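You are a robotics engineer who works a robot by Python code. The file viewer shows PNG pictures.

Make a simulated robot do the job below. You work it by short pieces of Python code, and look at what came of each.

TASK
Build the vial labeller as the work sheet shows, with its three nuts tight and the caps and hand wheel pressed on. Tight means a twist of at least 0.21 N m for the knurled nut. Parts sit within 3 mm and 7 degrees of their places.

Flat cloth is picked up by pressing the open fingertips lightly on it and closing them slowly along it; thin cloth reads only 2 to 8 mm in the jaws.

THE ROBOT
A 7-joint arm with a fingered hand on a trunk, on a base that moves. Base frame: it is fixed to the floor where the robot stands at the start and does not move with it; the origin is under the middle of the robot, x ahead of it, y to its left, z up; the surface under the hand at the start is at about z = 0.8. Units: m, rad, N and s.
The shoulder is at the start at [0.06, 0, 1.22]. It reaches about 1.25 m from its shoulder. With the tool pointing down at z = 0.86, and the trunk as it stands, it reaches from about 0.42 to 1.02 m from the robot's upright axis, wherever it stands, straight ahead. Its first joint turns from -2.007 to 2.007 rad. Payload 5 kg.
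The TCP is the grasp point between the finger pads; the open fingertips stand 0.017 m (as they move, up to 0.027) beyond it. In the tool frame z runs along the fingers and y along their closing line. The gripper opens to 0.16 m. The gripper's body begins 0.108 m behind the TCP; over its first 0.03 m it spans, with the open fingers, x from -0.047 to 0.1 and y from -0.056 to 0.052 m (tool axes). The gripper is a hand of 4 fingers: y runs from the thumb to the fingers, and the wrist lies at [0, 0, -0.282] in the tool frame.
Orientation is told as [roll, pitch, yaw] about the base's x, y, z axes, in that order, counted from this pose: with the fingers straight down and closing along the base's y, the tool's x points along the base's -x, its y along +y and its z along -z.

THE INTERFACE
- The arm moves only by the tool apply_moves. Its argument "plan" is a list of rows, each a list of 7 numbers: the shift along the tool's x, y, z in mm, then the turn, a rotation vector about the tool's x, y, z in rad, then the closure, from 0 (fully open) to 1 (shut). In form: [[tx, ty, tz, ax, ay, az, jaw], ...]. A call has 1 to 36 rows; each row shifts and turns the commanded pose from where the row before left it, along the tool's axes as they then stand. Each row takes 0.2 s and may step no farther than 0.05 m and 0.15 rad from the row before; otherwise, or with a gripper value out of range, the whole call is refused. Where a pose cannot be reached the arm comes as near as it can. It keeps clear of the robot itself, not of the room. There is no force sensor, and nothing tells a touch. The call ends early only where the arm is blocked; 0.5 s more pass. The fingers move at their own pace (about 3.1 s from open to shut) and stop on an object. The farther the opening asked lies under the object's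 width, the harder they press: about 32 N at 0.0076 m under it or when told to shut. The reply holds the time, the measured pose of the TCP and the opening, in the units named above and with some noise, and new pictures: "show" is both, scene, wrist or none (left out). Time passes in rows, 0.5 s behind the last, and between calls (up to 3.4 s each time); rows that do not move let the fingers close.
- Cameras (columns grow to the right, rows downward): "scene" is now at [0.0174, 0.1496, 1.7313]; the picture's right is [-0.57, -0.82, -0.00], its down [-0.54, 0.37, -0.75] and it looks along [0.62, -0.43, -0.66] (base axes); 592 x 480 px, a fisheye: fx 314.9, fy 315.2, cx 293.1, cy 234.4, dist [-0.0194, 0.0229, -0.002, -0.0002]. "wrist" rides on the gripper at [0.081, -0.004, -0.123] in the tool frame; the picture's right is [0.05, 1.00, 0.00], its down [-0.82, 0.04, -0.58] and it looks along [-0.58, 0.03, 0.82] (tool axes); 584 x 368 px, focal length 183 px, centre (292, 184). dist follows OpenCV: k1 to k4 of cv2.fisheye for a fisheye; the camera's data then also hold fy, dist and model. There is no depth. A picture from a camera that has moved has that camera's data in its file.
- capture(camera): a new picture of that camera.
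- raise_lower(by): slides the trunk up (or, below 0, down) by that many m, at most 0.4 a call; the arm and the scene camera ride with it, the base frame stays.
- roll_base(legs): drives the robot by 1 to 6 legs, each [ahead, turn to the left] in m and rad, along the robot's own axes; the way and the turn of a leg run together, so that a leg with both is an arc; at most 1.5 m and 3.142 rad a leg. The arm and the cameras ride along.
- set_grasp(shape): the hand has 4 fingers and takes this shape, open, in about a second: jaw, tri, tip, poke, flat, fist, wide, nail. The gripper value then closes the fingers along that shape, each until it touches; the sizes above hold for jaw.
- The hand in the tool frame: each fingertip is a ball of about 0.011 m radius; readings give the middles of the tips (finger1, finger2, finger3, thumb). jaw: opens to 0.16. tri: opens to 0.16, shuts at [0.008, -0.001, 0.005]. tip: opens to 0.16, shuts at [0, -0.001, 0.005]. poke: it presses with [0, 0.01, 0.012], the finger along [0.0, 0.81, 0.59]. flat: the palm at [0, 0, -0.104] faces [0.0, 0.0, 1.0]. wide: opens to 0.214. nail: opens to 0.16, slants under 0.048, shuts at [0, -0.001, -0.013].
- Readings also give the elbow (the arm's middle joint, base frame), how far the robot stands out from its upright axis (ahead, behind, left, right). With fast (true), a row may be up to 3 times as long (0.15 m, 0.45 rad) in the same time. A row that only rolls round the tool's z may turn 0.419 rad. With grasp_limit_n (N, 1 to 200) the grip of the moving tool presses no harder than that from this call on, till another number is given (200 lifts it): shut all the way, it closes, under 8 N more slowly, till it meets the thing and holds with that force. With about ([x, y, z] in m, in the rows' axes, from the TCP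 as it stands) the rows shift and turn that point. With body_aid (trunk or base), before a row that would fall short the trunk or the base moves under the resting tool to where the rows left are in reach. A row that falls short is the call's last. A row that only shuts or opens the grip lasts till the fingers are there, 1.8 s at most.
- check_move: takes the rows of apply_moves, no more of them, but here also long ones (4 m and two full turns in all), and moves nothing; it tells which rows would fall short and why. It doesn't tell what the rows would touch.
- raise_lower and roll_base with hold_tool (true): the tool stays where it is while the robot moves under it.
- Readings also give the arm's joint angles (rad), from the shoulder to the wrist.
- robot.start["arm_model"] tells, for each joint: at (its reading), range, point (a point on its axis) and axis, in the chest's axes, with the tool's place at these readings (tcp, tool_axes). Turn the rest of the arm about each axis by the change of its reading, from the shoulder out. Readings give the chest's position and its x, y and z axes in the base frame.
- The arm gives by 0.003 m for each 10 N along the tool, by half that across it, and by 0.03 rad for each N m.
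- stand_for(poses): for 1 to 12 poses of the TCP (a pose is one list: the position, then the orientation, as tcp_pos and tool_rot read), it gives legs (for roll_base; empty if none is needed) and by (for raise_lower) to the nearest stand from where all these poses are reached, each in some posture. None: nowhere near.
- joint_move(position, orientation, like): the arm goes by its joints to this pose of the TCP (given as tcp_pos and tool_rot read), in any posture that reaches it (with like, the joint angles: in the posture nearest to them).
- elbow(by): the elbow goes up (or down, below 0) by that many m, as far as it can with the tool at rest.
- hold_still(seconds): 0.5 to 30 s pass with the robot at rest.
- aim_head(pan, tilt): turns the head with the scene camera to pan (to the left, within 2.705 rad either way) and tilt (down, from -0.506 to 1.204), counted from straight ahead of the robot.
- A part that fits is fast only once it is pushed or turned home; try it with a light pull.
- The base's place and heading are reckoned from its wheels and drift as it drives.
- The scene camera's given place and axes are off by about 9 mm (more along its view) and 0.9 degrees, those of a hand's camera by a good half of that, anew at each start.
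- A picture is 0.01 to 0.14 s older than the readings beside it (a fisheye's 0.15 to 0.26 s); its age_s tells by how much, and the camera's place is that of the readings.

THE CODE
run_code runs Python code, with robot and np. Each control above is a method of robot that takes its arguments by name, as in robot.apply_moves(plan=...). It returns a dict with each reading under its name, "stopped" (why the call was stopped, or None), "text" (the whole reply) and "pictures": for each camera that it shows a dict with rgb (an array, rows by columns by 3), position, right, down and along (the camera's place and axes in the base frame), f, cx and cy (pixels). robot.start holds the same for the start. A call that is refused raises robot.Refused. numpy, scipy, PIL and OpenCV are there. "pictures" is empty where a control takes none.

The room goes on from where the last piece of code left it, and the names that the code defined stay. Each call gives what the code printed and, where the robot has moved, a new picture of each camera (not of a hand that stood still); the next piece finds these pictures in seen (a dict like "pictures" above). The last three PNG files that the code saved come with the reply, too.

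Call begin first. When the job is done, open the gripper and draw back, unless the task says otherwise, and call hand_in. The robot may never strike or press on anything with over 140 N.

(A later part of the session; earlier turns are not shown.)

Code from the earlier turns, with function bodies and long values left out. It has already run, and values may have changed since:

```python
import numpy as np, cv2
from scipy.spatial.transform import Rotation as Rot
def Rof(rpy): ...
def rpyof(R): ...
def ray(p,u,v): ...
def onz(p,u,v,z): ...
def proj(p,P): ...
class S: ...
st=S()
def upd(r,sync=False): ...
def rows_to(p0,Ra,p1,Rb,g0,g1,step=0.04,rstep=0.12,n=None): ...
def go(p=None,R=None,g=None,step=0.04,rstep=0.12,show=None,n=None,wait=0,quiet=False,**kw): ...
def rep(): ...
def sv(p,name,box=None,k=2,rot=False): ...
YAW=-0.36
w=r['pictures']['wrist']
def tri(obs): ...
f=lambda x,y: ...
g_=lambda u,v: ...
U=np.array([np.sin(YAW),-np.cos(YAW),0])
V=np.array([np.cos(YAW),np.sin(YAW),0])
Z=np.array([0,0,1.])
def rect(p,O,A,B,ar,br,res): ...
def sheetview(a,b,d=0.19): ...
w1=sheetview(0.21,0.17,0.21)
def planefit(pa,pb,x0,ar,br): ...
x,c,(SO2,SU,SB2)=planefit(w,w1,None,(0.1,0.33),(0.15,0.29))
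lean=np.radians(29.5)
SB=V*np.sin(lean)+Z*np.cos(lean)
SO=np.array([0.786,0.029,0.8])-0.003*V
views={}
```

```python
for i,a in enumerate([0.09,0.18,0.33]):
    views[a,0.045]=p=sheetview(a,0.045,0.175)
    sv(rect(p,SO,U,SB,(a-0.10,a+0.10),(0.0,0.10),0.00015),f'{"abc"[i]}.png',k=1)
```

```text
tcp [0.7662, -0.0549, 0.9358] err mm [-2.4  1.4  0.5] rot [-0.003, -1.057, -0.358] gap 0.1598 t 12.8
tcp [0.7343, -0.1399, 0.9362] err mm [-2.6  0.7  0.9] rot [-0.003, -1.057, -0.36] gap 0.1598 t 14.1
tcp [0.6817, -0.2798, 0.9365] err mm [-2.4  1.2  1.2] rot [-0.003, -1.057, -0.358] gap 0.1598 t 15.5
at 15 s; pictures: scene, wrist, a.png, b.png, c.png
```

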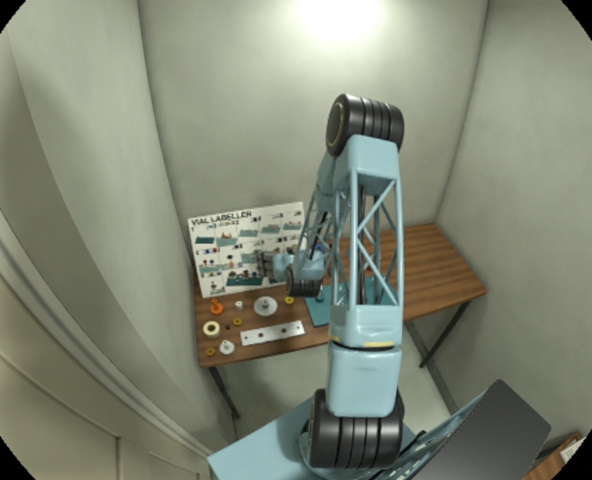

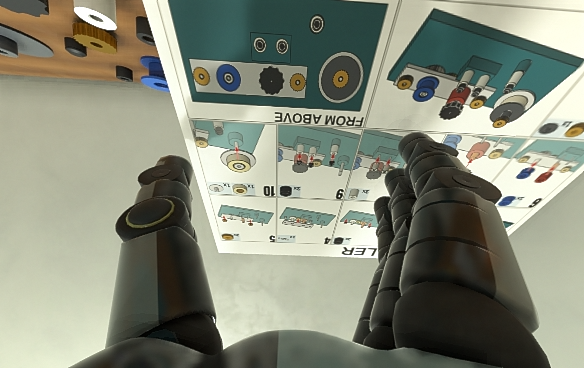

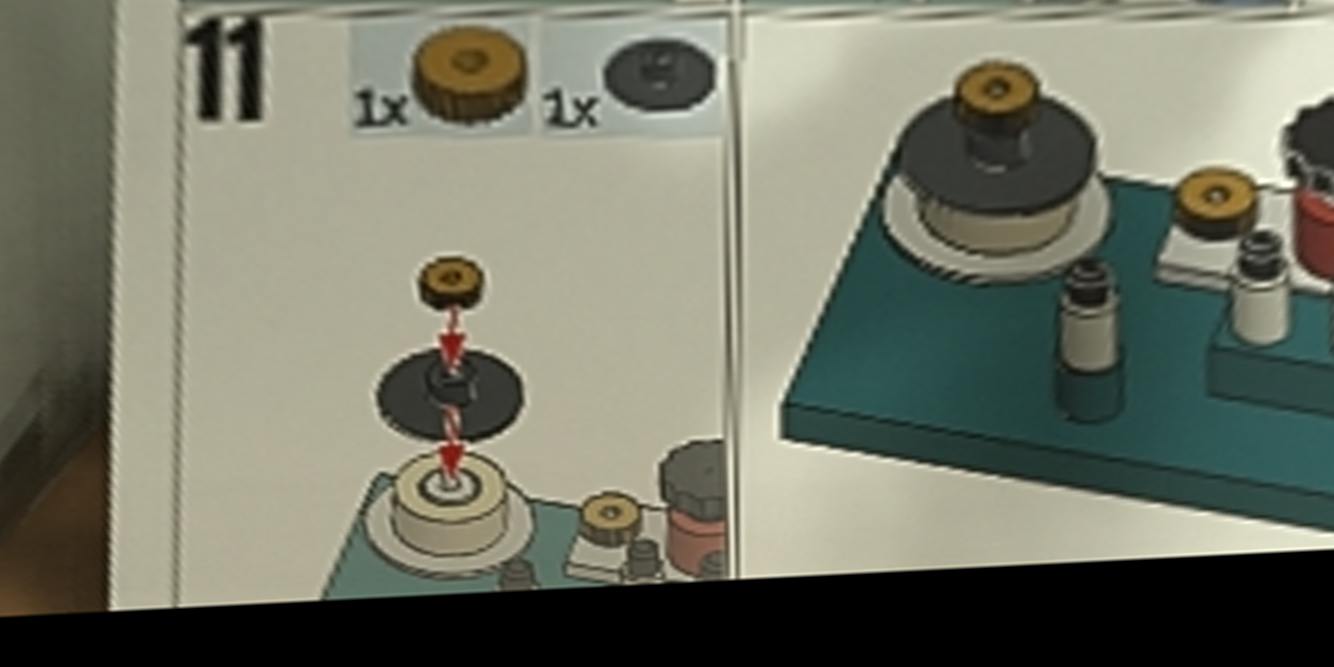

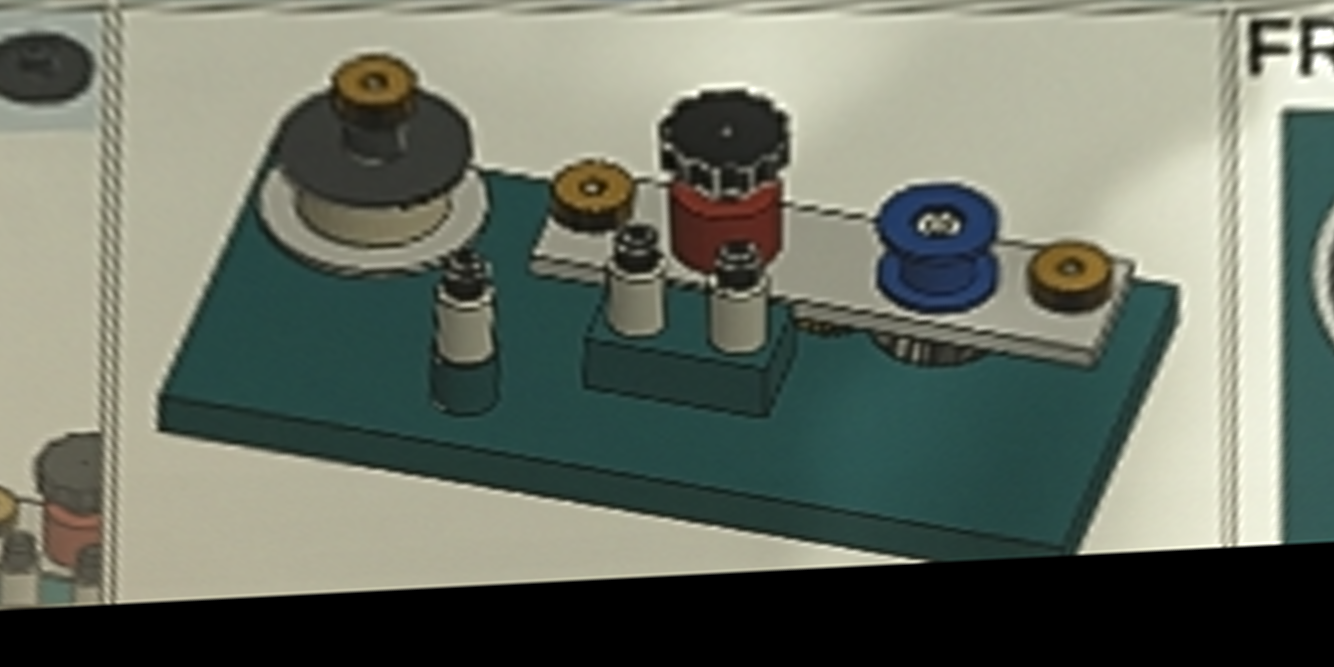

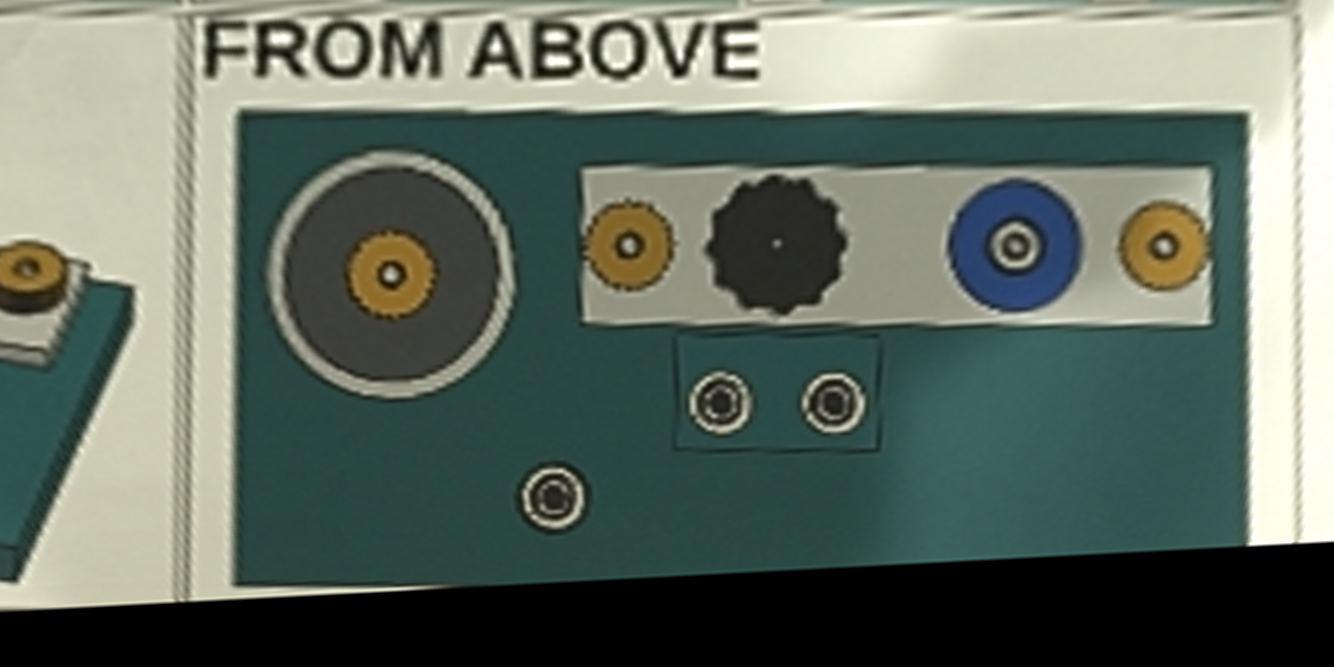

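```python
def W(u,v,z): return u*U+v*V+z*Z
def T(P): P=np.array(P); return np.array([P@U,P@V,P[2]])
Rd=Rof([0,0,YAW])
shots=[]
def shot(tag=''):
    r=robot.capture(camera='wrist'); p=r['pictures']['wrist']; p['tag']=tag
    p['cmd']=(st.p.copy(),st.R.copy()); p['read']=(r.get('tcp_pos'),r.get('tool_rot')); p['joints']=r.get('joint angles')
    shots.append(p); return p
go(st.p-0.06*V+0.06*Z)
go(W(-0.25,0.63,0.95),Rd,wait=2)
r=robot.capture(camera='wrist'); print(r['text']); print(r.keys())
sv(shot(),'a.png',k=2.5,rot=True)
go(W(-0.05,0.63,0.95),Rd,wait=2); sv(shot(),'b.png',k=2.5,rot=True)
go(W(0.22,0.63,0.95),Rd,wait=2); sv(shot(),'c.png',k=2.5,rot=True)
```

```text
tcp [0.6274, -0.2587, 0.995] err mm [-0.5  1.1 -0.3] rot [-0.001, -1.055, -0.36] gap 0.1598 t 16.5
tcp [0.6752, 0.0066, 0.9525] err mm [-2.5 -5.4  2.5] rot [0.006, 0.002, -0.366] gap 0.1595 t 20.1
taken
dict_keys(['stopped', 'text', 'taken', 'pictures'])
tcp [0.605, -0.1769, 0.9524] err mm [-2.2 -1.8  2.4] rot [0.003, 0.001, -0.36] gap 0.1594 t 21.9
tcp [0.5099, -0.4258, 0.9496] err mm [-2.2  2.  -0.4] rot [0.004, 0.002, -0.357] gap 0.1594 t 23.9
at 24 s; pictures: scene, wrist, a.png, b.png, c.png
```

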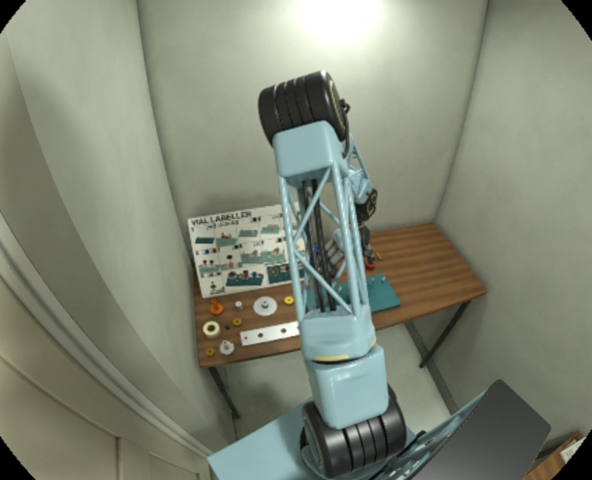

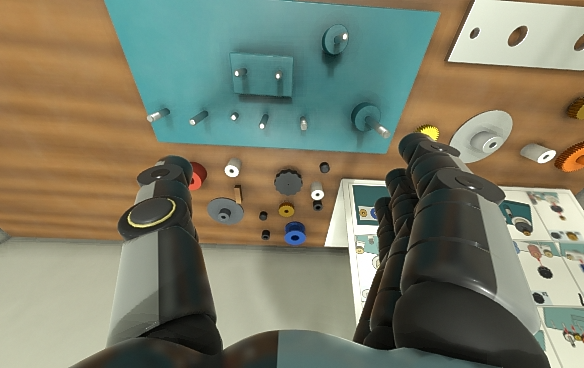

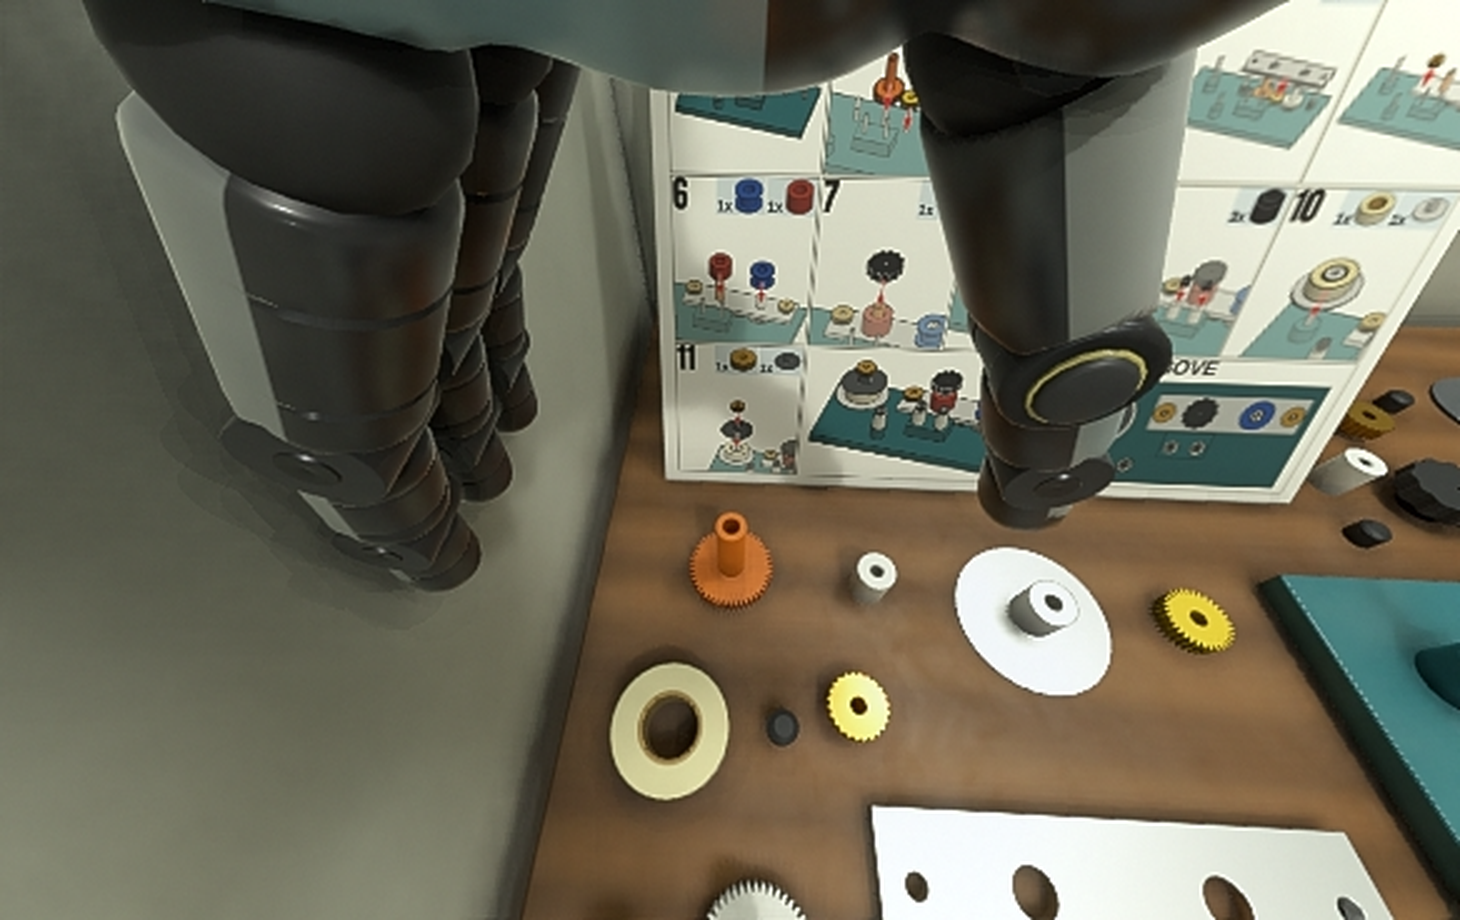

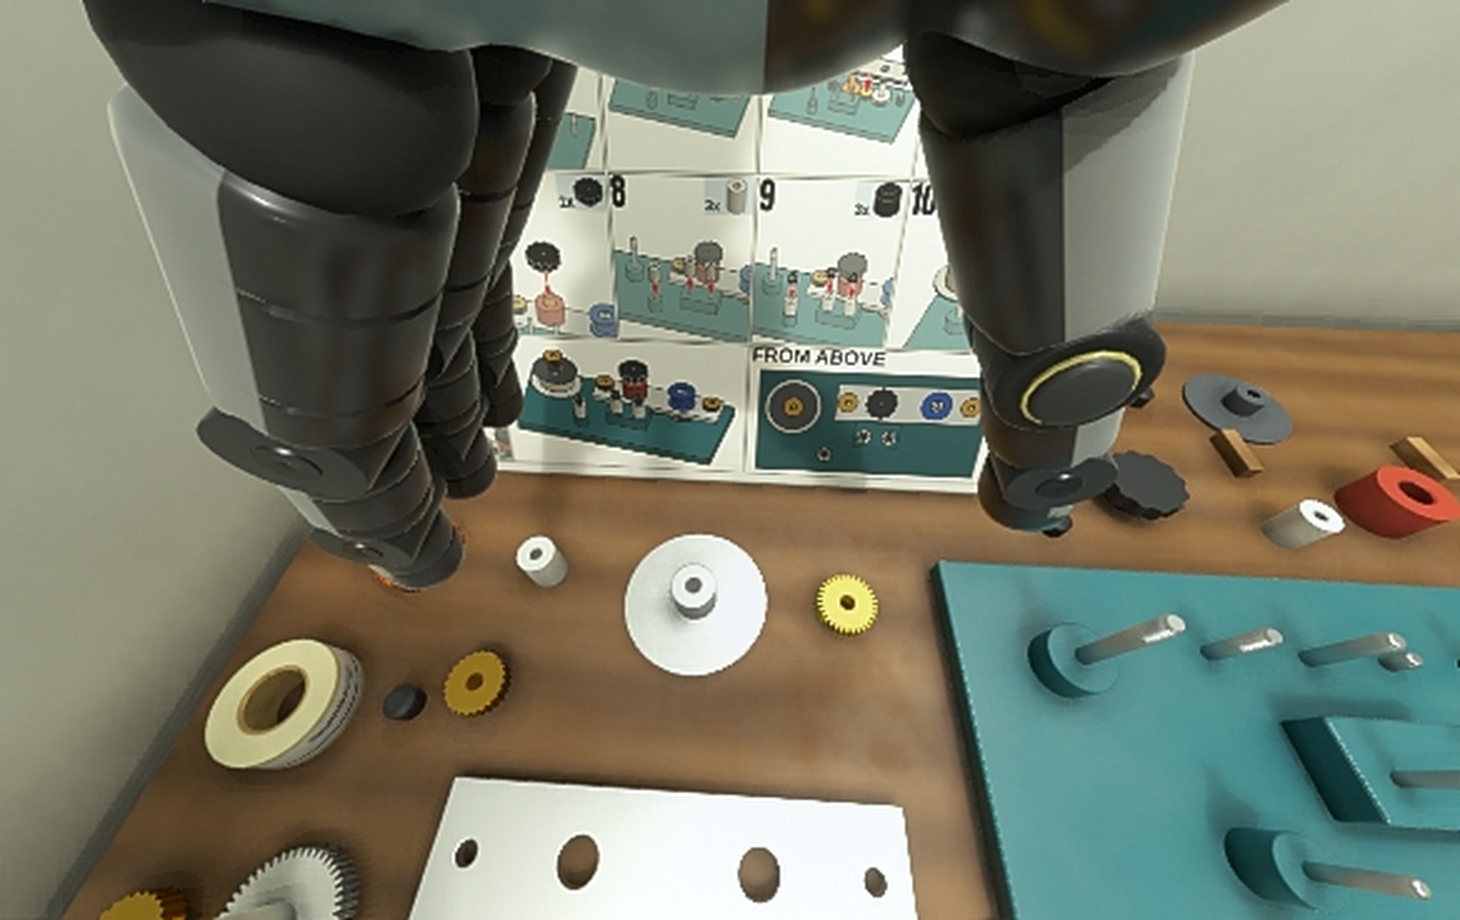

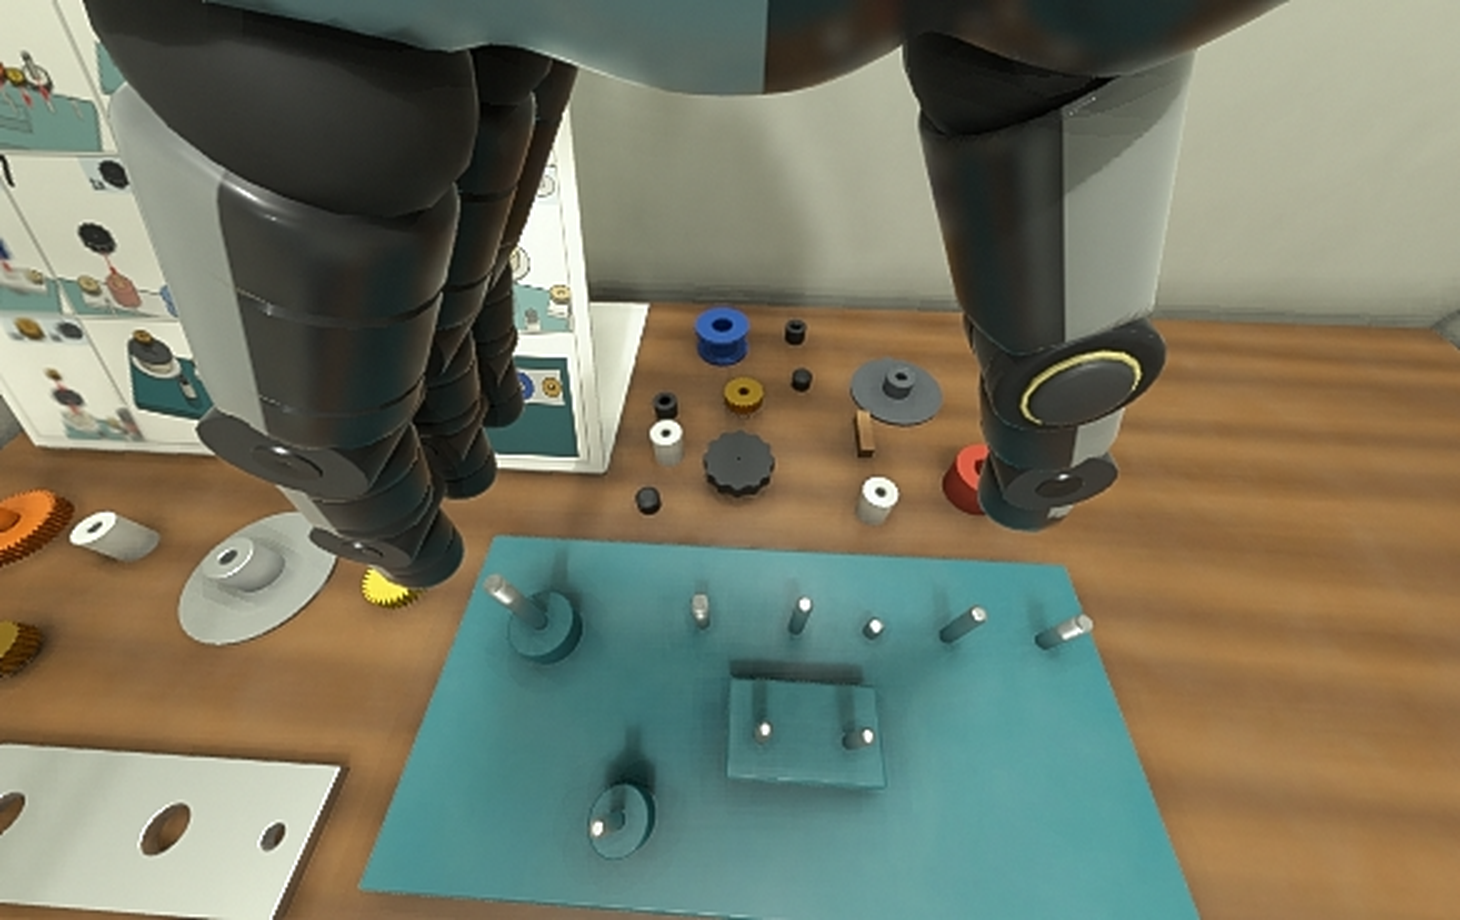

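```python
A=[];B=[]
for i in range(12):
    r=robot.hold_still(seconds=0.5); A.append(r['tcp_pos']+r['tool_rot']+[r['finger_gap']]+r['joint angles'])
    p=robot.capture(camera='wrist')['pictures']['wrist']; B.append(np.r_[p['position'],p['right'],p['along']])
np.set_printoptions(suppress=True,linewidth=200,precision=4)
A=np.array(A);B=np.array(B);print(A);print(A.std(0));print(B);print(B.std(0)); print(r['time_s'])
```

```text
[[ 0.5097 -0.4262  0.9495  0.002   0.003  -0.359   0.1594  0.316   0.724  -0.574   1.923   0.614   0.677  -2.482 ]
 [ 0.5098 -0.426   0.9496  0.002   0.003  -0.359   0.1594  0.316   0.724  -0.574   1.923   0.614   0.675  -2.482 ]
 [ 0.5098 -0.4261  0.9496  0.002   0.003  -0.359   0.1594  0.316   0.724  -0.574   1.923   0.614   0.675  -2.482 ]
 [ 0.5098 -0.4261  0.9496  0.002   0.003  -0.359   0.1594  0.316   0.724  -0.574   1.923   0.614   0.675  -2.482 ]
 [ 0.5098 -0.4261  0.9495  0.002   0.003  -0.359   0.1594  0.316   0.724  -0.574   1.923   0.614   0.675  -2.482 ]
 [ 0.5098 -0.4261  0.9496  0.002   0.003  -0.359   0.1594  0.316   0.724  -0.574   1.923   0.614   0.675  -2.482 ]
 [ 0.5098 -0.426   0.9496  0.002   0.003  -0.359   0.1594  0.316   0.724  -0.574   1.923   0.614   0.675  -2.482 ]
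 [ 0.5098 -0.426   0.9496  0.002   0.003  -0.359   0.1594  0.316   0.724  -0.574   1.923   0.614   0.675  -2.482 ]
 [ 0.5098 -0.4261  0.9496  0.002   0.003  -0.359   0.1594  0.316   0.724  -0.574   1.923   0.614   0.675  -2.482 ]
 [ 0.5098 -0.426   0.9495  0.002   0.003  -0.359   0.1594  0.316   0.724  -0.574   1.923   0.614   0.675  -2.482 ]
 [ 0.5098 -0.4261  0.9496  0.002   0.003  -0.359   0.1594  0.316   0.724  -0.574   1.923   0.614   0.675  -2.482 ]
 [ 0.5098 -0.4261  0.9496  0.002   0.003  -0.359   0.1594  0.316   0.724  -0.574   1.923   0.614   0.675  -2.482 ]]
[0.     0.0001 0.     0.     0.     0.     0.     0.     0.     0.     0.     0.     0.0006 0.    ]
[[ 0.4333 -0.4028  1.0728  0.3014  0.9535  0.0026  0.5508 -0.172  -0.8167]
 [ 0.4333 -0.4024  1.0724  0.3027  0.9531  0.0019  0.5498 -0.173  -0.8172]
 [ 0.4334 -0.4024  1.0723  0.3027  0.9531  0.002   0.5499 -0.173  -0.8172]
 [ 0.4333 -0.4024  1.0723  0.3027  0.9531  0.0019  0.5499 -0.1729 -0.8172]
 [ 0.4333 -0.4024  1.0723  0.3027  0.9531  0.0019  0.5498 -0.1729 -0.8172]
 [ 0.4334 -0.4024  1.0723  0.3027  0.9531  0.0019  0.5499 -0.173  -0.8172]
 [ 0.4334 -0.4024  1.0723  0.3027  0.9531  0.0019  0.5498 -0.1729 -0.8172]
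 [ 0.4334 -0.4024  1.0723  0.3027  0.9531  0.0019  0.5499 -0.1729 -0.8172]
 [ 0.4334 -0.4024  1.0723  0.3027  0.9531  0.0019  0.5499 -0.1729 -0.8172]
 [ 0.4334 -0.4024  1.0723  0.3027  0.9531  0.002   0.5499 -0.1729 -0.8172]
 [ 0.4333 -0.4024  1.0723  0.3027  0.9531  0.0019  0.5499 -0.173  -0.8172]
 [ 0.4333 -0.4024  1.0723  0.3027  0.9531  0.0019  0.5499 -0.173  -0.8172]]
[0.     0.0001 0.0001 0.0004 0.0001 0.0002 0.0003 0.0003 0.0001]
30.0
at 30 s; pictures: scene, wrist
```

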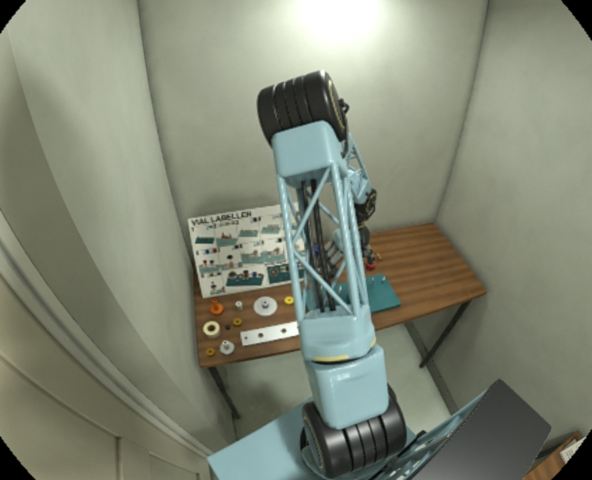

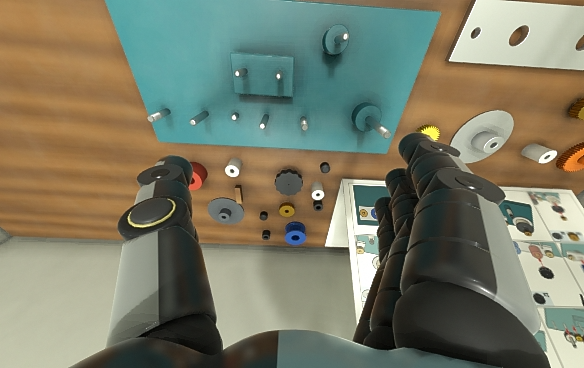

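```python
go(W(0.25,0.63,1.0),Rd)
tabs={}
ims=[]
for sh in ['tri','tip','nail','jaw']:
    r=robot.set_grasp(shape=sh); upd(r); st.g=0; print(sh)
    tabs[sh]=[]
    for g in [0,0.4,0.6,0.7,0.8,0.9,1.0]:
        r=go(g=g,wait=3,quiet=True); tabs[sh].append((g,r['finger_gap'],r['fingertips']))
        print(g,r['finger_gap'],(np.array(r['fingertips'])*1000).round(1).tolist())
        if g==0.8: ims.append(robot.capture(camera='wrist')['pictures']['wrist']['rgb'])
sv(np.vstack([np.hstack(ims[:2]),np.hstack(ims[2:])]),'a.png',k=1.3)
```

```text
tcp [0.4991, -0.4559, 1.0019] err mm [-2.4  0.   1.9] rot [0.004, 0.001, -0.359] gap 0.1594 t 30.8
tri
0 0.1593 [[30.0, 90.3, 5.8], [-0.3, 91.6, 5.8], [-29.9, 124.4, -15.2], [-0.2, -93.2, 4.4]]
0.4 0.0944 [[29.9, 57.9, 6.5], [-1.0, 58.0, 6.5], [-29.7, 123.9, -15.2], [0.1, -60.8, 3.7]]
0.6 0.065 [[29.3, 42.8, 5.5], [-0.2, 43.4, 5.9], [-30.0, 123.0, -13.9], [-0.4, -45.0, 4.2]]
0.7 0.0483 [[30.2, 34.5, 6.5], [0.1, 33.6, 5.7], [-29.9, 122.5, -12.6], [-0.2, -36.0, 3.9]]
0.8 0.0302 [[29.7, 26.2, 7.6], [-0.6, 26.3, 6.2], [-29.9, 125.2, -14.9], [-0.6, -27.6, 4.1]]
0.9 0.0155 [[30.0, 18.3, 5.6], [-0.6, 19.6, 5.9], [-29.9, 125.2, -14.9], [0.0, -20.0, 4.0]]
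1.0 0.0 [[30.0, -14.4, -5.0], [-0.2, 10.6, 7.1], [-30.6, 107.3, -2.1], [-0.2, -5.6, 2.7]]
tip
0 0.1598 [[30.0, 125.1, -14.5], [0.4, 90.2, 6.9], [-29.7, 124.9, -15.2], [0.5, -92.4, 3.6]]
0.4 0.0961 [[30.0, 125.1, -14.5], [-0.3, 57.6, 6.0], [-30.3, 122.1, -13.0], [0.0, -61.4, 3.8]]
0.6 0.0643 [[30.0, 123.9, -14.0], [0.2, 42.3, 6.5], [-30.2, 125.0, -15.1], [0.1, -44.5, 4.1]]
0.7 0.0483 [[29.8, 124.8, -15.6], [0.4, 33.2, 6.1], [-30.2, 125.0, -15.1], [0.5, -35.0, 4.0]]
0.8 0.031 [[30.6, 119.3, -10.3], [-0.4, 26.5, 6.2], [-29.3, 121.8, -12.0], [-0.4, -29.2, 3.3]]
0.9 0.0146 [[30.3, 124.1, -14.3], [-0.3, 17.7, 6.5], [-30.1, 124.7, -15.1], [0.4, -19.7, 3.8]]
1.0 0.0 [[29.7, 106.3, -1.0], [0.7, 6.9, 4.5], [-30.1, 102.2, 0.1], [-0.5, -9.5, 3.0]]
nail
0 0.1597 [[29.2, 125.3, -15.6], [-0.1, 89.5, 6.1], [-29.8, 123.2, -13.1], [0.1, -91.9, 4.1]]
0.4 0.0961 [[29.2, 125.3, -15.6], [-0.7, 57.5, 5.4], [-30.3, 123.8, -14.2], [0.8, -61.3, 4.1]]
0.6 0.0632 [[30.0, 124.8, -14.7], [-0.7, 42.0, 0.4], [-29.7, 121.0, -12.5], [0.0, -44.5, -1.1]]
0.7 0.0489 [[30.0, 124.8, -14.7], [-0.6, 33.4, -11.5], [-30.4, 123.8, -14.2], [-0.8, -37.5, -14.0]]
0.8 0.0311 [[30.9, 124.3, -15.0], [0.1, 26.3, -12.2], [-30.2, 120.3, -11.5], [-0.3, -29.1, -13.3]]
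0.9 0.0155 [[30.5, 124.5, -14.0], [-0.1, 18.6, -12.1], [-30.0, 121.6, -11.2], [-0.7, -21.5, -14.1]]
1.0 0.0 [[29.3, 107.9, -3.3], [0.3, 5.9, -12.9], [-31.0, 110.4, -3.7], [0.8, -11.1, -15.6]]
jaw
0 0.1591 [[29.7, 91.2, 5.9], [-0.8, 90.6, 5.9], [-29.5, 91.8, 5.5], [-0.2, -92.7, 4.3]]
0.4 0.096 [[30.2, 57.9, 5.8], [-0.1, 58.7, 5.9], [-29.6, 58.3, 5.6], [0.5, -61.2, 3.4]]
0.6 0.0648 [[30.3, 42.7, 5.6], [-0.2, 41.9, 6.0], [-30.2, 42.8, 6.4], [0.0, -44.7, 4.4]]
0.7 0.0473 [[30.4, 33.2, 6.2], [-0.1, 34.0, 6.2], [-30.5, 33.7, 6.2], [0.5, -37.2, 4.6]]
0.8 0.0318 [[30.1, 27.2, 5.8], [-0.3, 26.3, 5.7], [-29.9, 27.3, 7.0], [-0.2, -27.1, 3.5]]
0.9 0.0164 [[29.2, 18.7, 6.0], [-0.1, 19.1, 6.9], [-30.3, 18.2, 6.8], [-0.1, -19.8, 3.8]]
1.0 0.0001 [[29.9, -6.6, -1.0], [-0.2, 12.7, 7.5], [-29.9, -7.3, -1.6], [0.1, -4.6, 0.5]]
at 83 s; pictures: scene, wrist, a.png
```

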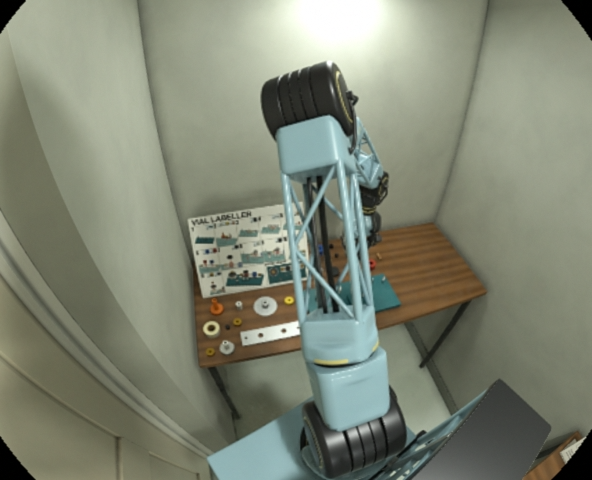

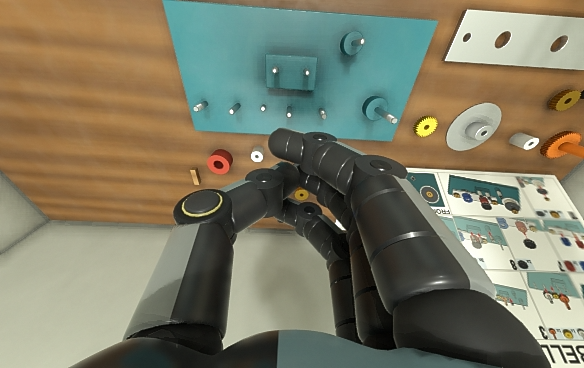

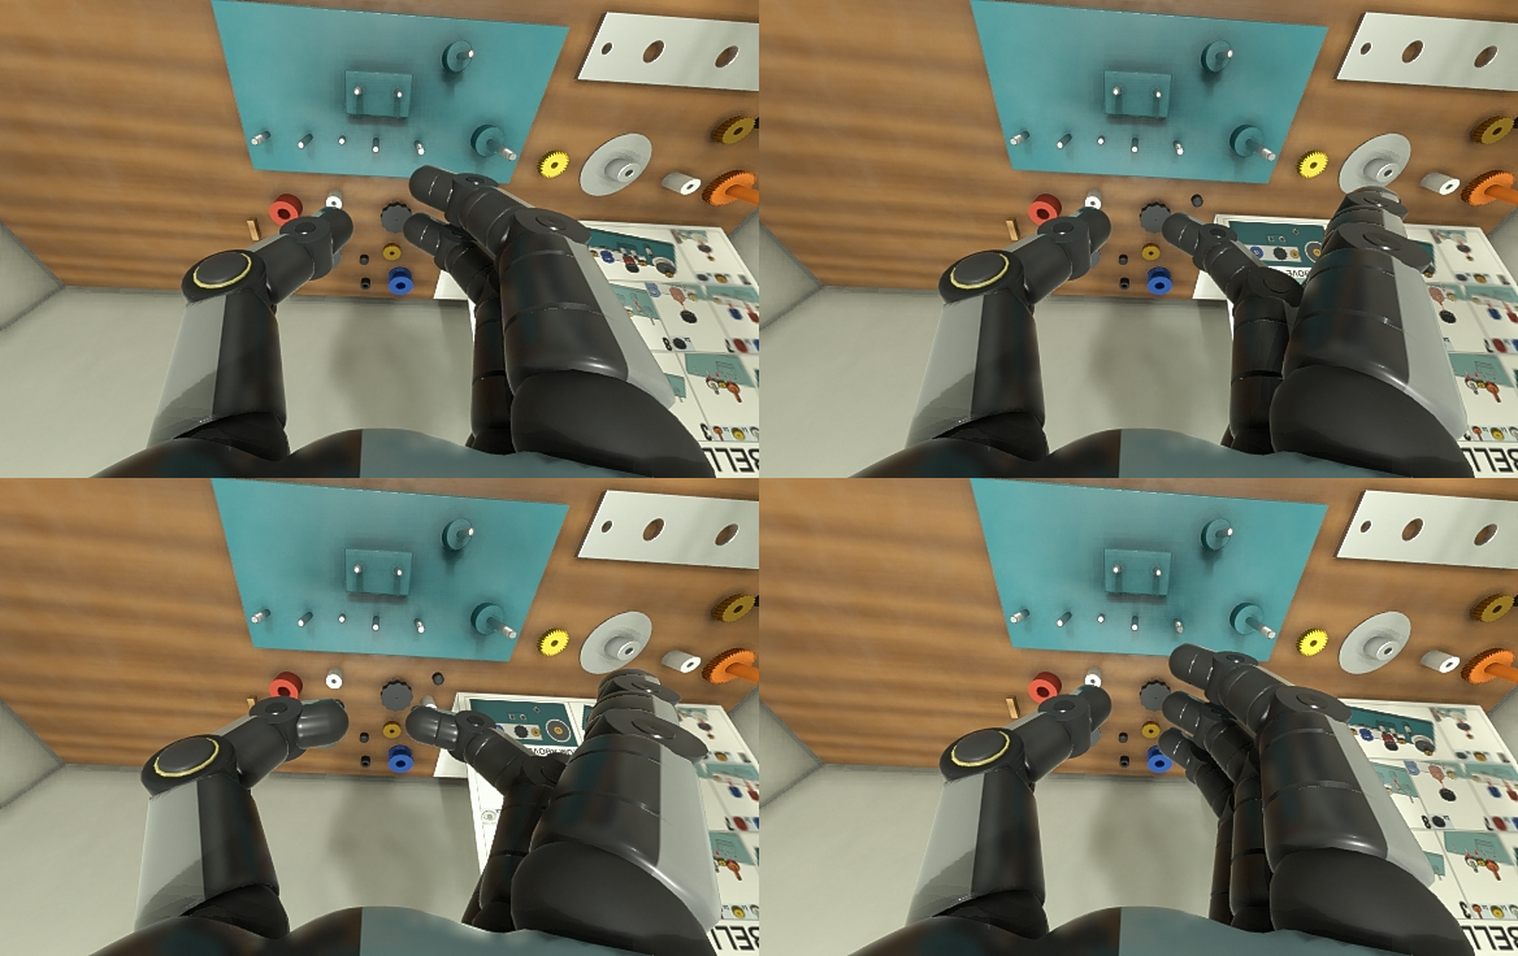

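```python
go(g=0,wait=3); upd(robot.set_grasp(shape='tip'))
def meas(): return np.array(st.r['tcp_pos']),Rof(st.r['tool_rot'])
def perr():
    p,R=meas(); return (T(p-st.p)*1000).round(2),(Rot.from_matrix(R@st.R.T).as_rotvec()*1000).round(1)
go(W(0.25,0.62,0.96),wait=3,quiet=True); print(perr())
for d in [U,U,U,U,-U,-U,-U,-U,V,V,V,-V,-V,-V,Z,Z,-Z,-Z]:
    go(st.p+0.0005*d,quiet=True); a=perr(); upd(robot.hold_still(seconds=0.5)); print(T(d).round(),(T(meas()[0])*1000).round(2),a,perr())
```

```text
tcp [0.4993, -0.4558, 1.0015] err mm [-2.2  0.1  1.5] rot [0.002, 0.003, -0.359] gap 0.16 t 84.9
(array([ 0.19, -0.45,  0.9 ]), array([2.9, 2.1, 1. ]))
[ 1. -0.  0.] [250.28 619.58 961.  ] (array([-0.13, -0.38,  0.9 ]), array([2.9, 2.1, 1. ])) (array([-0.22, -0.42,  1.  ]), array([2.9, 2.1, 1. ]))
[ 1. -0.  0.] [250.58 619.91 960.3 ] (array([-0.32, -0.05,  0.3 ]), array([2.9, 2.1, 1. ])) (array([-0.42, -0.09,  0.3 ]), array([2.9, 2.1, 1. ]))
[ 1. -0.  0.] [250.68 619.95 960.3 ] (array([-0.82, -0.05,  0.3 ]), array([2.9, 2.1, 1. ])) (array([-0.82, -0.05,  0.3 ]), array([2.9, 2.1, 1. ]))
[ 1. -0.  0.] [252.61 619.07 960.7 ] (array([ 0.61, -0.93,  0.7 ]), array([2.9, 2.1, 1. ])) (array([ 0.61, -0.93,  0.7 ]), array([2.9, 2.1, 1. ]))
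[-1.  0. -0.] [252.13 619.21 960.6 ] (array([ 0.56, -0.6 ,  0.4 ]), array([2.9, 2.1, 1. ])) (array([ 0.63, -0.79,  0.6 ]), array([2.9, 2.1, 1. ]))
[-1.  0. -0.] [252.13 619.21 960.6 ] (array([ 1.13, -0.79,  0.6 ]), array([2.9, 2.1, 1. ])) (array([ 1.13, -0.79,  0.6 ]), array([2.9, 2.1, 1. ]))
[-1.  0. -0.] [250.29 618.41 960.1 ] (array([-0.11, -1.55,  0.  ]), array([2.9, 2.1, 1. ])) (array([-0.21, -1.59,  0.1 ]), array([2.9, 2.1, 1. ]))
[-1.  0. -0.] [249.77 618.96 960.9 ] (array([-0.4 , -0.88,  0.9 ]), array([2.9, 2.1, 1. ])) (array([-0.23, -1.04,  0.9 ]), array([2.9, 2.1, 1. ]))
[-0.  1.  0.] [251.65 620.21 961.  ] (array([ 1.52, -0.24,  1.  ]), array([2.9, 2.1, 1. ])) (array([ 1.65, -0.29,  1.  ]), array([2.9, 2.1, 1. ]))
[-0.  1.  0.] [251.65 620.21 961.1 ] (array([ 1.56, -0.83,  1.  ]), array([2.9, 2.1, 1. ])) (array([ 1.65, -0.79,  1.1 ]), array([2.9, 2.1, 1. ]))
[-0.  1.  0.] [250.14 621.67 961.4 ] (array([0.1 , 0.26, 1.5 ]), array([2.9, 2.1, 1. ])) (array([0.14, 0.17, 1.4 ]), array([2.9, 2.1, 1. ]))
[ 0. -1. -0.] [249.9  621.15 960.9 ] (array([-0.21, -0.11,  1.3 ]), array([2.2, 0.2, 1. ])) (array([-0.1 ,  0.15,  0.9 ]), array([2.9, 2.1, 1. ]))
[ 0. -1. -0.] [251.19 619.71 960.4 ] (array([ 1.19, -0.79,  0.4 ]), array([2.9, 2.1, 1. ])) (array([ 1.19, -0.79,  0.4 ]), array([2.9, 2.1, 1. ]))
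[ 0. -1. -0.] [251.19 619.71 960.4 ] (array([ 1.19, -0.29,  0.4 ]), array([2.9, 2.1, 1. ])) (array([ 1.19, -0.29,  0.4 ]), array([2.9, 2.1, 1. ]))
[0. 0. 1.] [250.55 619.15 961.  ] (array([ 0.68, -0.91,  0.4 ]), array([2.9, 2.1, 1. ])) (array([ 0.55, -0.85,  0.5 ]), array([2.9, 2.1, 1. ]))
[0. 0. 1.] [251.61 619.45 961.4 ] (array([ 1.61, -0.55,  0.4 ]), array([2.2, 0.2, 1. ])) (array([ 1.61, -0.55,  0.4 ]), array([2.9, 2.1, 1. ]))
[ 0.  0. -1.] [251.61 619.45 961.4 ] (array([ 1.61, -0.55,  0.9 ]), array([2.9, 2.1, 1. ])) (array([ 1.61, -0.55,  0.9 ]), array([2.9, 2.1, 1. ]))
[ 0.  0. -1.] [249.03 618.37 961.4 ] (array([-1.13, -1.48,  1.4 ]), array([2.9, 2.1, 1. ])) (array([-0.97, -1.63,  1.4 ]), array([2.9, 2.1, 1. ]))
at 104 s; pictures: scene, wrist
```

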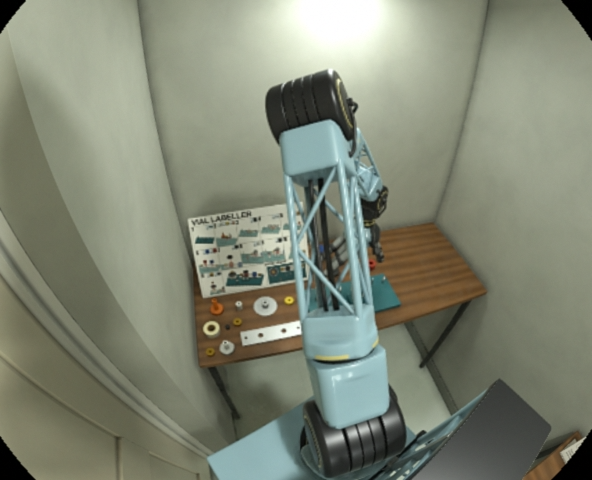

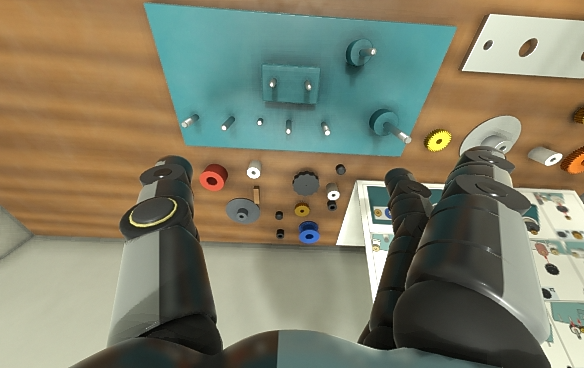

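```python
def cap():
    return robot.capture(camera='wrist')['pictures']['wrist']
def gray(p): return cv2.cvtColor(p['rgb'],cv2.COLOR_RGB2GRAY).astype(np.float32)
p0=cap(); base=st.p.copy()
feat=cv2.goodFeaturesToTrack(cv2.cvtColor(p0['rgb'],cv2.COLOR_RGB2GRAY)[:150],60,0.03,6)
X=np.array([onz(p0,*f[0],0.815) for f in feat])
from scipy.optimize import least_squares
def vis(p):
    f2,ok,_=cv2.calcOpticalFlowPyrLK(cv2.cvtColor(p0['rgb'],cv2.COLOR_RGB2GRAY),cv2.cvtColor(p['rgb'],cv2.COLOR_RGB2GRAY),feat,None,winSize=(11,11))
    def res(x):
        q=dict(p0);q['position']=p0['position']+x/1000
        return (proj(q,X)-f2[:,0]).ravel()
    o=least_squares(res,np.zeros(3),loss='soft_l1',f_scale=0.1); return T(o.x).round(2)
t0=meas()[0]
for d in [U,U,U,U,U,U,-U,-U,-U,-U,-U,-U,V,V,V,V,-V,-V,-V,-V,Z,Z,Z,-Z,-Z,-Z]:
    go(st.p+0.0005*d,quiet=True,wait=2); p=cap()
    print('cmd',(T(st.p-base)*1000).round(1),'read',(T(meas()[0]-t0)*1000).round(1),'cam',(T(p['position']-p0['position'])*1000).round(1),'vis',vis(p),st.r['joint angles'],p['along'])
```

```text
cmd [ 0.5 -0.   0. ] read [ 1.3  0.9 -0.7] cam [ 1.8 -0.3  0.2] vis [ 1.04 -0.23 -0.08] [0.351, 0.719, -0.6, 1.909, 0.613, 0.705, -2.531] [ 0.5498 -0.1741 -0.8169]
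cmd [ 1. -0.  0.] read [ 2.   0.2 -1.7] cam [ 3.4 -0.2  1.2] vis [ 2.32 -0.41 -0.18] [0.353, 0.719, -0.6, 1.908, 0.613, 0.705, -2.532] [ 0.5508 -0.1721 -0.8167]
cmd [ 1.5 -0.   0. ] read [ 1.9  0.3 -1.7] cam [ 3.3 -0.2  1.2] vis [ 2.36 -0.42 -0.12] [0.353, 0.719, -0.6, 1.908, 0.613, 0.705, -2.531] [ 0.5508 -0.1722 -0.8166]
cmd [ 2. -0.  0.] read [ 1.9  0.3 -1.7] cam [ 3.3 -0.2  1.2] vis [ 2.21 -0.38 -0.22] [0.353, 0.719, -0.6, 1.908, 0.613, 0.705, -2.531] [ 0.5508 -0.1722 -0.8166]
cmd [ 2.5 -0.   0. ] read [ 5.   0.5 -0.5] cam [ 3.9 -0.9  0.3] vis [ 3.36 -0.55 -0.26] [0.354, 0.721, -0.599, 1.908, 0.613, 0.705, -2.532] [ 0.5486 -0.1724 -0.8181]
cmd [ 3. -0.  0.] read [ 5.   0.5 -0.4] cam [ 3.9 -0.9  0.4] vis [ 3.41 -0.55 -0.28] [0.354, 0.721, -0.599, 1.908, 0.613, 0.705, -2.532] [ 0.5485 -0.1725 -0.8181]
cmd [ 2.5 -0.   0. ] read [ 5.   0.5 -0.4] cam [ 3.9 -0.9  0.3] vis [ 3.33 -0.54 -0.3 ] [0.354, 0.721, -0.599, 1.908, 0.613, 0.705, -2.532] [ 0.5485 -0.1725 -0.8181]
cmd [ 2. -0.  0.] read [4.  1.3 0.5] cam [ 3.9 -0.6  0.2] vis [ 2.46 -0.18  0.49] [0.353, 0.719, -0.6, 1.908, 0.611, 0.707, -2.531] [ 0.5501 -0.1736 -0.8169]
cmd [ 1.5 -0.   0. ] read [1.7 0.6 0.1] cam [ 1.9 -0.6  1.1] vis [1.32 0.14 0.32] [0.351, 0.719, -0.6, 1.908, 0.611, 0.707, -2.529] [ 0.5503 -0.1731 -0.8169]
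cmd [ 1. -0.  0.] read [1.7 0.6 0.2] cam [ 1.9 -0.6  1.1] vis [1.38 0.16 0.4 ] [0.351, 0.719, -0.6, 1.908, 0.611, 0.707, -2.529] [ 0.5504 -0.1731 -0.8168]
cmd [ 0.5 -0.   0. ] read [1.7 0.6 0.1] cam [ 1.9 -0.6  1.1] vis [1.37 0.16 0.39] [0.351, 0.719, -0.6, 1.908, 0.611, 0.707, -2.529] [ 0.5503 -0.1731 -0.8168]
cmd [0. 0. 0.] read [ 0.9  2.2 -0.8] cam [ 0.8 -1.3 -0.9] vis [ 0.3   0.42 -0.98] [0.351, 0.721, -0.599, 1.909, 0.613, 0.705, -2.529] [ 0.5493 -0.1739 -0.8173]
cmd [0.  0.5 0. ] read [ 0.8  2.3 -0.7] cam [ 0.9 -1.3 -0.8] vis [ 0.35  0.5  -0.89] [0.351, 0.721, -0.599, 1.909, 0.613, 0.705, -2.529] [ 0.5494 -0.1739 -0.8172]
cmd [0. 1. 0.] read [ 2.   2.3 -1.9] cam [ 2.1  1.8 -1.2] vis [ 0.65  1.55 -1.04] [0.351, 0.723, -0.597, 1.906, 0.613, 0.705, -2.527] [ 0.5497 -0.1734 -0.8171]
cmd [0.  1.5 0. ] read [ 2.   2.4 -1.9] cam [ 2.1  1.8 -1.2] vis [ 0.6   1.58 -1.05] [0.351, 0.723, -0.597, 1.906, 0.613, 0.705, -2.527] [ 0.5498 -0.1734 -0.817 ]
cmd [0. 2. 0.] read [ 0.6  3.6 -0.9] cam [1.  1.3 0.3] vis [-0.4   2.   -0.31] [0.349, 0.721, -0.599, 1.906, 0.611, 0.707, -2.525] [ 0.5505 -0.1735 -0.8166]
cmd [0.  1.5 0. ] read [ 2.2  2.7 -0.9] cam [0.7 1.8 0. ] vis [ 0.77  1.81 -0.25] [0.351, 0.721, -0.597, 1.906, 0.611, 0.707, -2.525] [ 0.5517 -0.172  -0.816 ]
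cmd [0. 1. 0.] read [ 1.8  2.1 -0.5] cam [ 0.4 -0.4 -0.6] vis [ 0.47  0.91 -0.66] [0.351, 0.719, -0.597, 1.908, 0.611, 0.705, -2.527] [ 0.5498 -0.1723 -0.8174]
cmd [0.  0.5 0. ] read [ 1.8  2.1 -0.5] cam [ 0.5 -0.4 -0.6] vis [ 0.51  0.88 -0.65] [0.351, 0.721, -0.597, 1.908, 0.611, 0.705, -2.527] [ 0.5497 -0.1723 -0.8174]
cmd [0. 0. 0.] read [ 1.8  2.2 -0.5] cam [ 0.5 -0.4 -0.5] vis [ 0.5   0.89 -0.63] [0.351, 0.721, -0.597, 1.908, 0.611, 0.705, -2.527] [ 0.5498 -0.1723 -0.8174]
cmd [0.  0.  0.5] read [ 0.8  1.5 -0.3] cam [ 1.5 -0.5  1.5] vis [0.33 0.13 0.14] [0.351, 0.717, -0.599, 1.909, 0.611, 0.705, -2.527] [ 0.5503 -0.1743 -0.8166]
cmd [0. 0. 1.] read [1.6 1.5 1. ] cam [ 0.6 -0.3  0.5] vis [0.66 0.95 0.07] [0.351, 0.719, -0.599, 1.908, 0.609, 0.707, -2.525] [ 0.5508 -0.1716 -0.8167]
cmd [0.  0.  1.5] read [1.7 1.9 1.3] cam [0.8 0.4 1.8] vis [0.45 0.23 0.91] [0.351, 0.717, -0.599, 1.909, 0.609, 0.705, -2.525] [ 0.5512 -0.173  -0.8162]
cmd [0. 0. 1.] read [1.8 2.  1.1] cam [0.8 0.4 1.5] vis [0.51 0.28 0.67] [0.351, 0.717, -0.599, 1.909, 0.609, 0.705, -2.525] [ 0.551  -0.173  -0.8163]
cmd [0.  0.  0.5] read [1.8 2.  1.1] cam [0.8 0.4 1.6] vis [0.5  0.27 0.7 ] [0.351, 0.717, -0.599, 1.909, 0.609, 0.705, -2.525] [ 0.551  -0.173  -0.8163]
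cmd [0. 0. 0.] read [ 2.5  2.  -0.5] cam [ 1.2 -0.6 -0.1] vis [ 0.59  0.32 -0.55] [0.353, 0.719, -0.597, 1.909, 0.611, 0.705, -2.527] [ 0.5503 -0.1728 -0.8169]
at 122 s; pictures: scene, wrist
```

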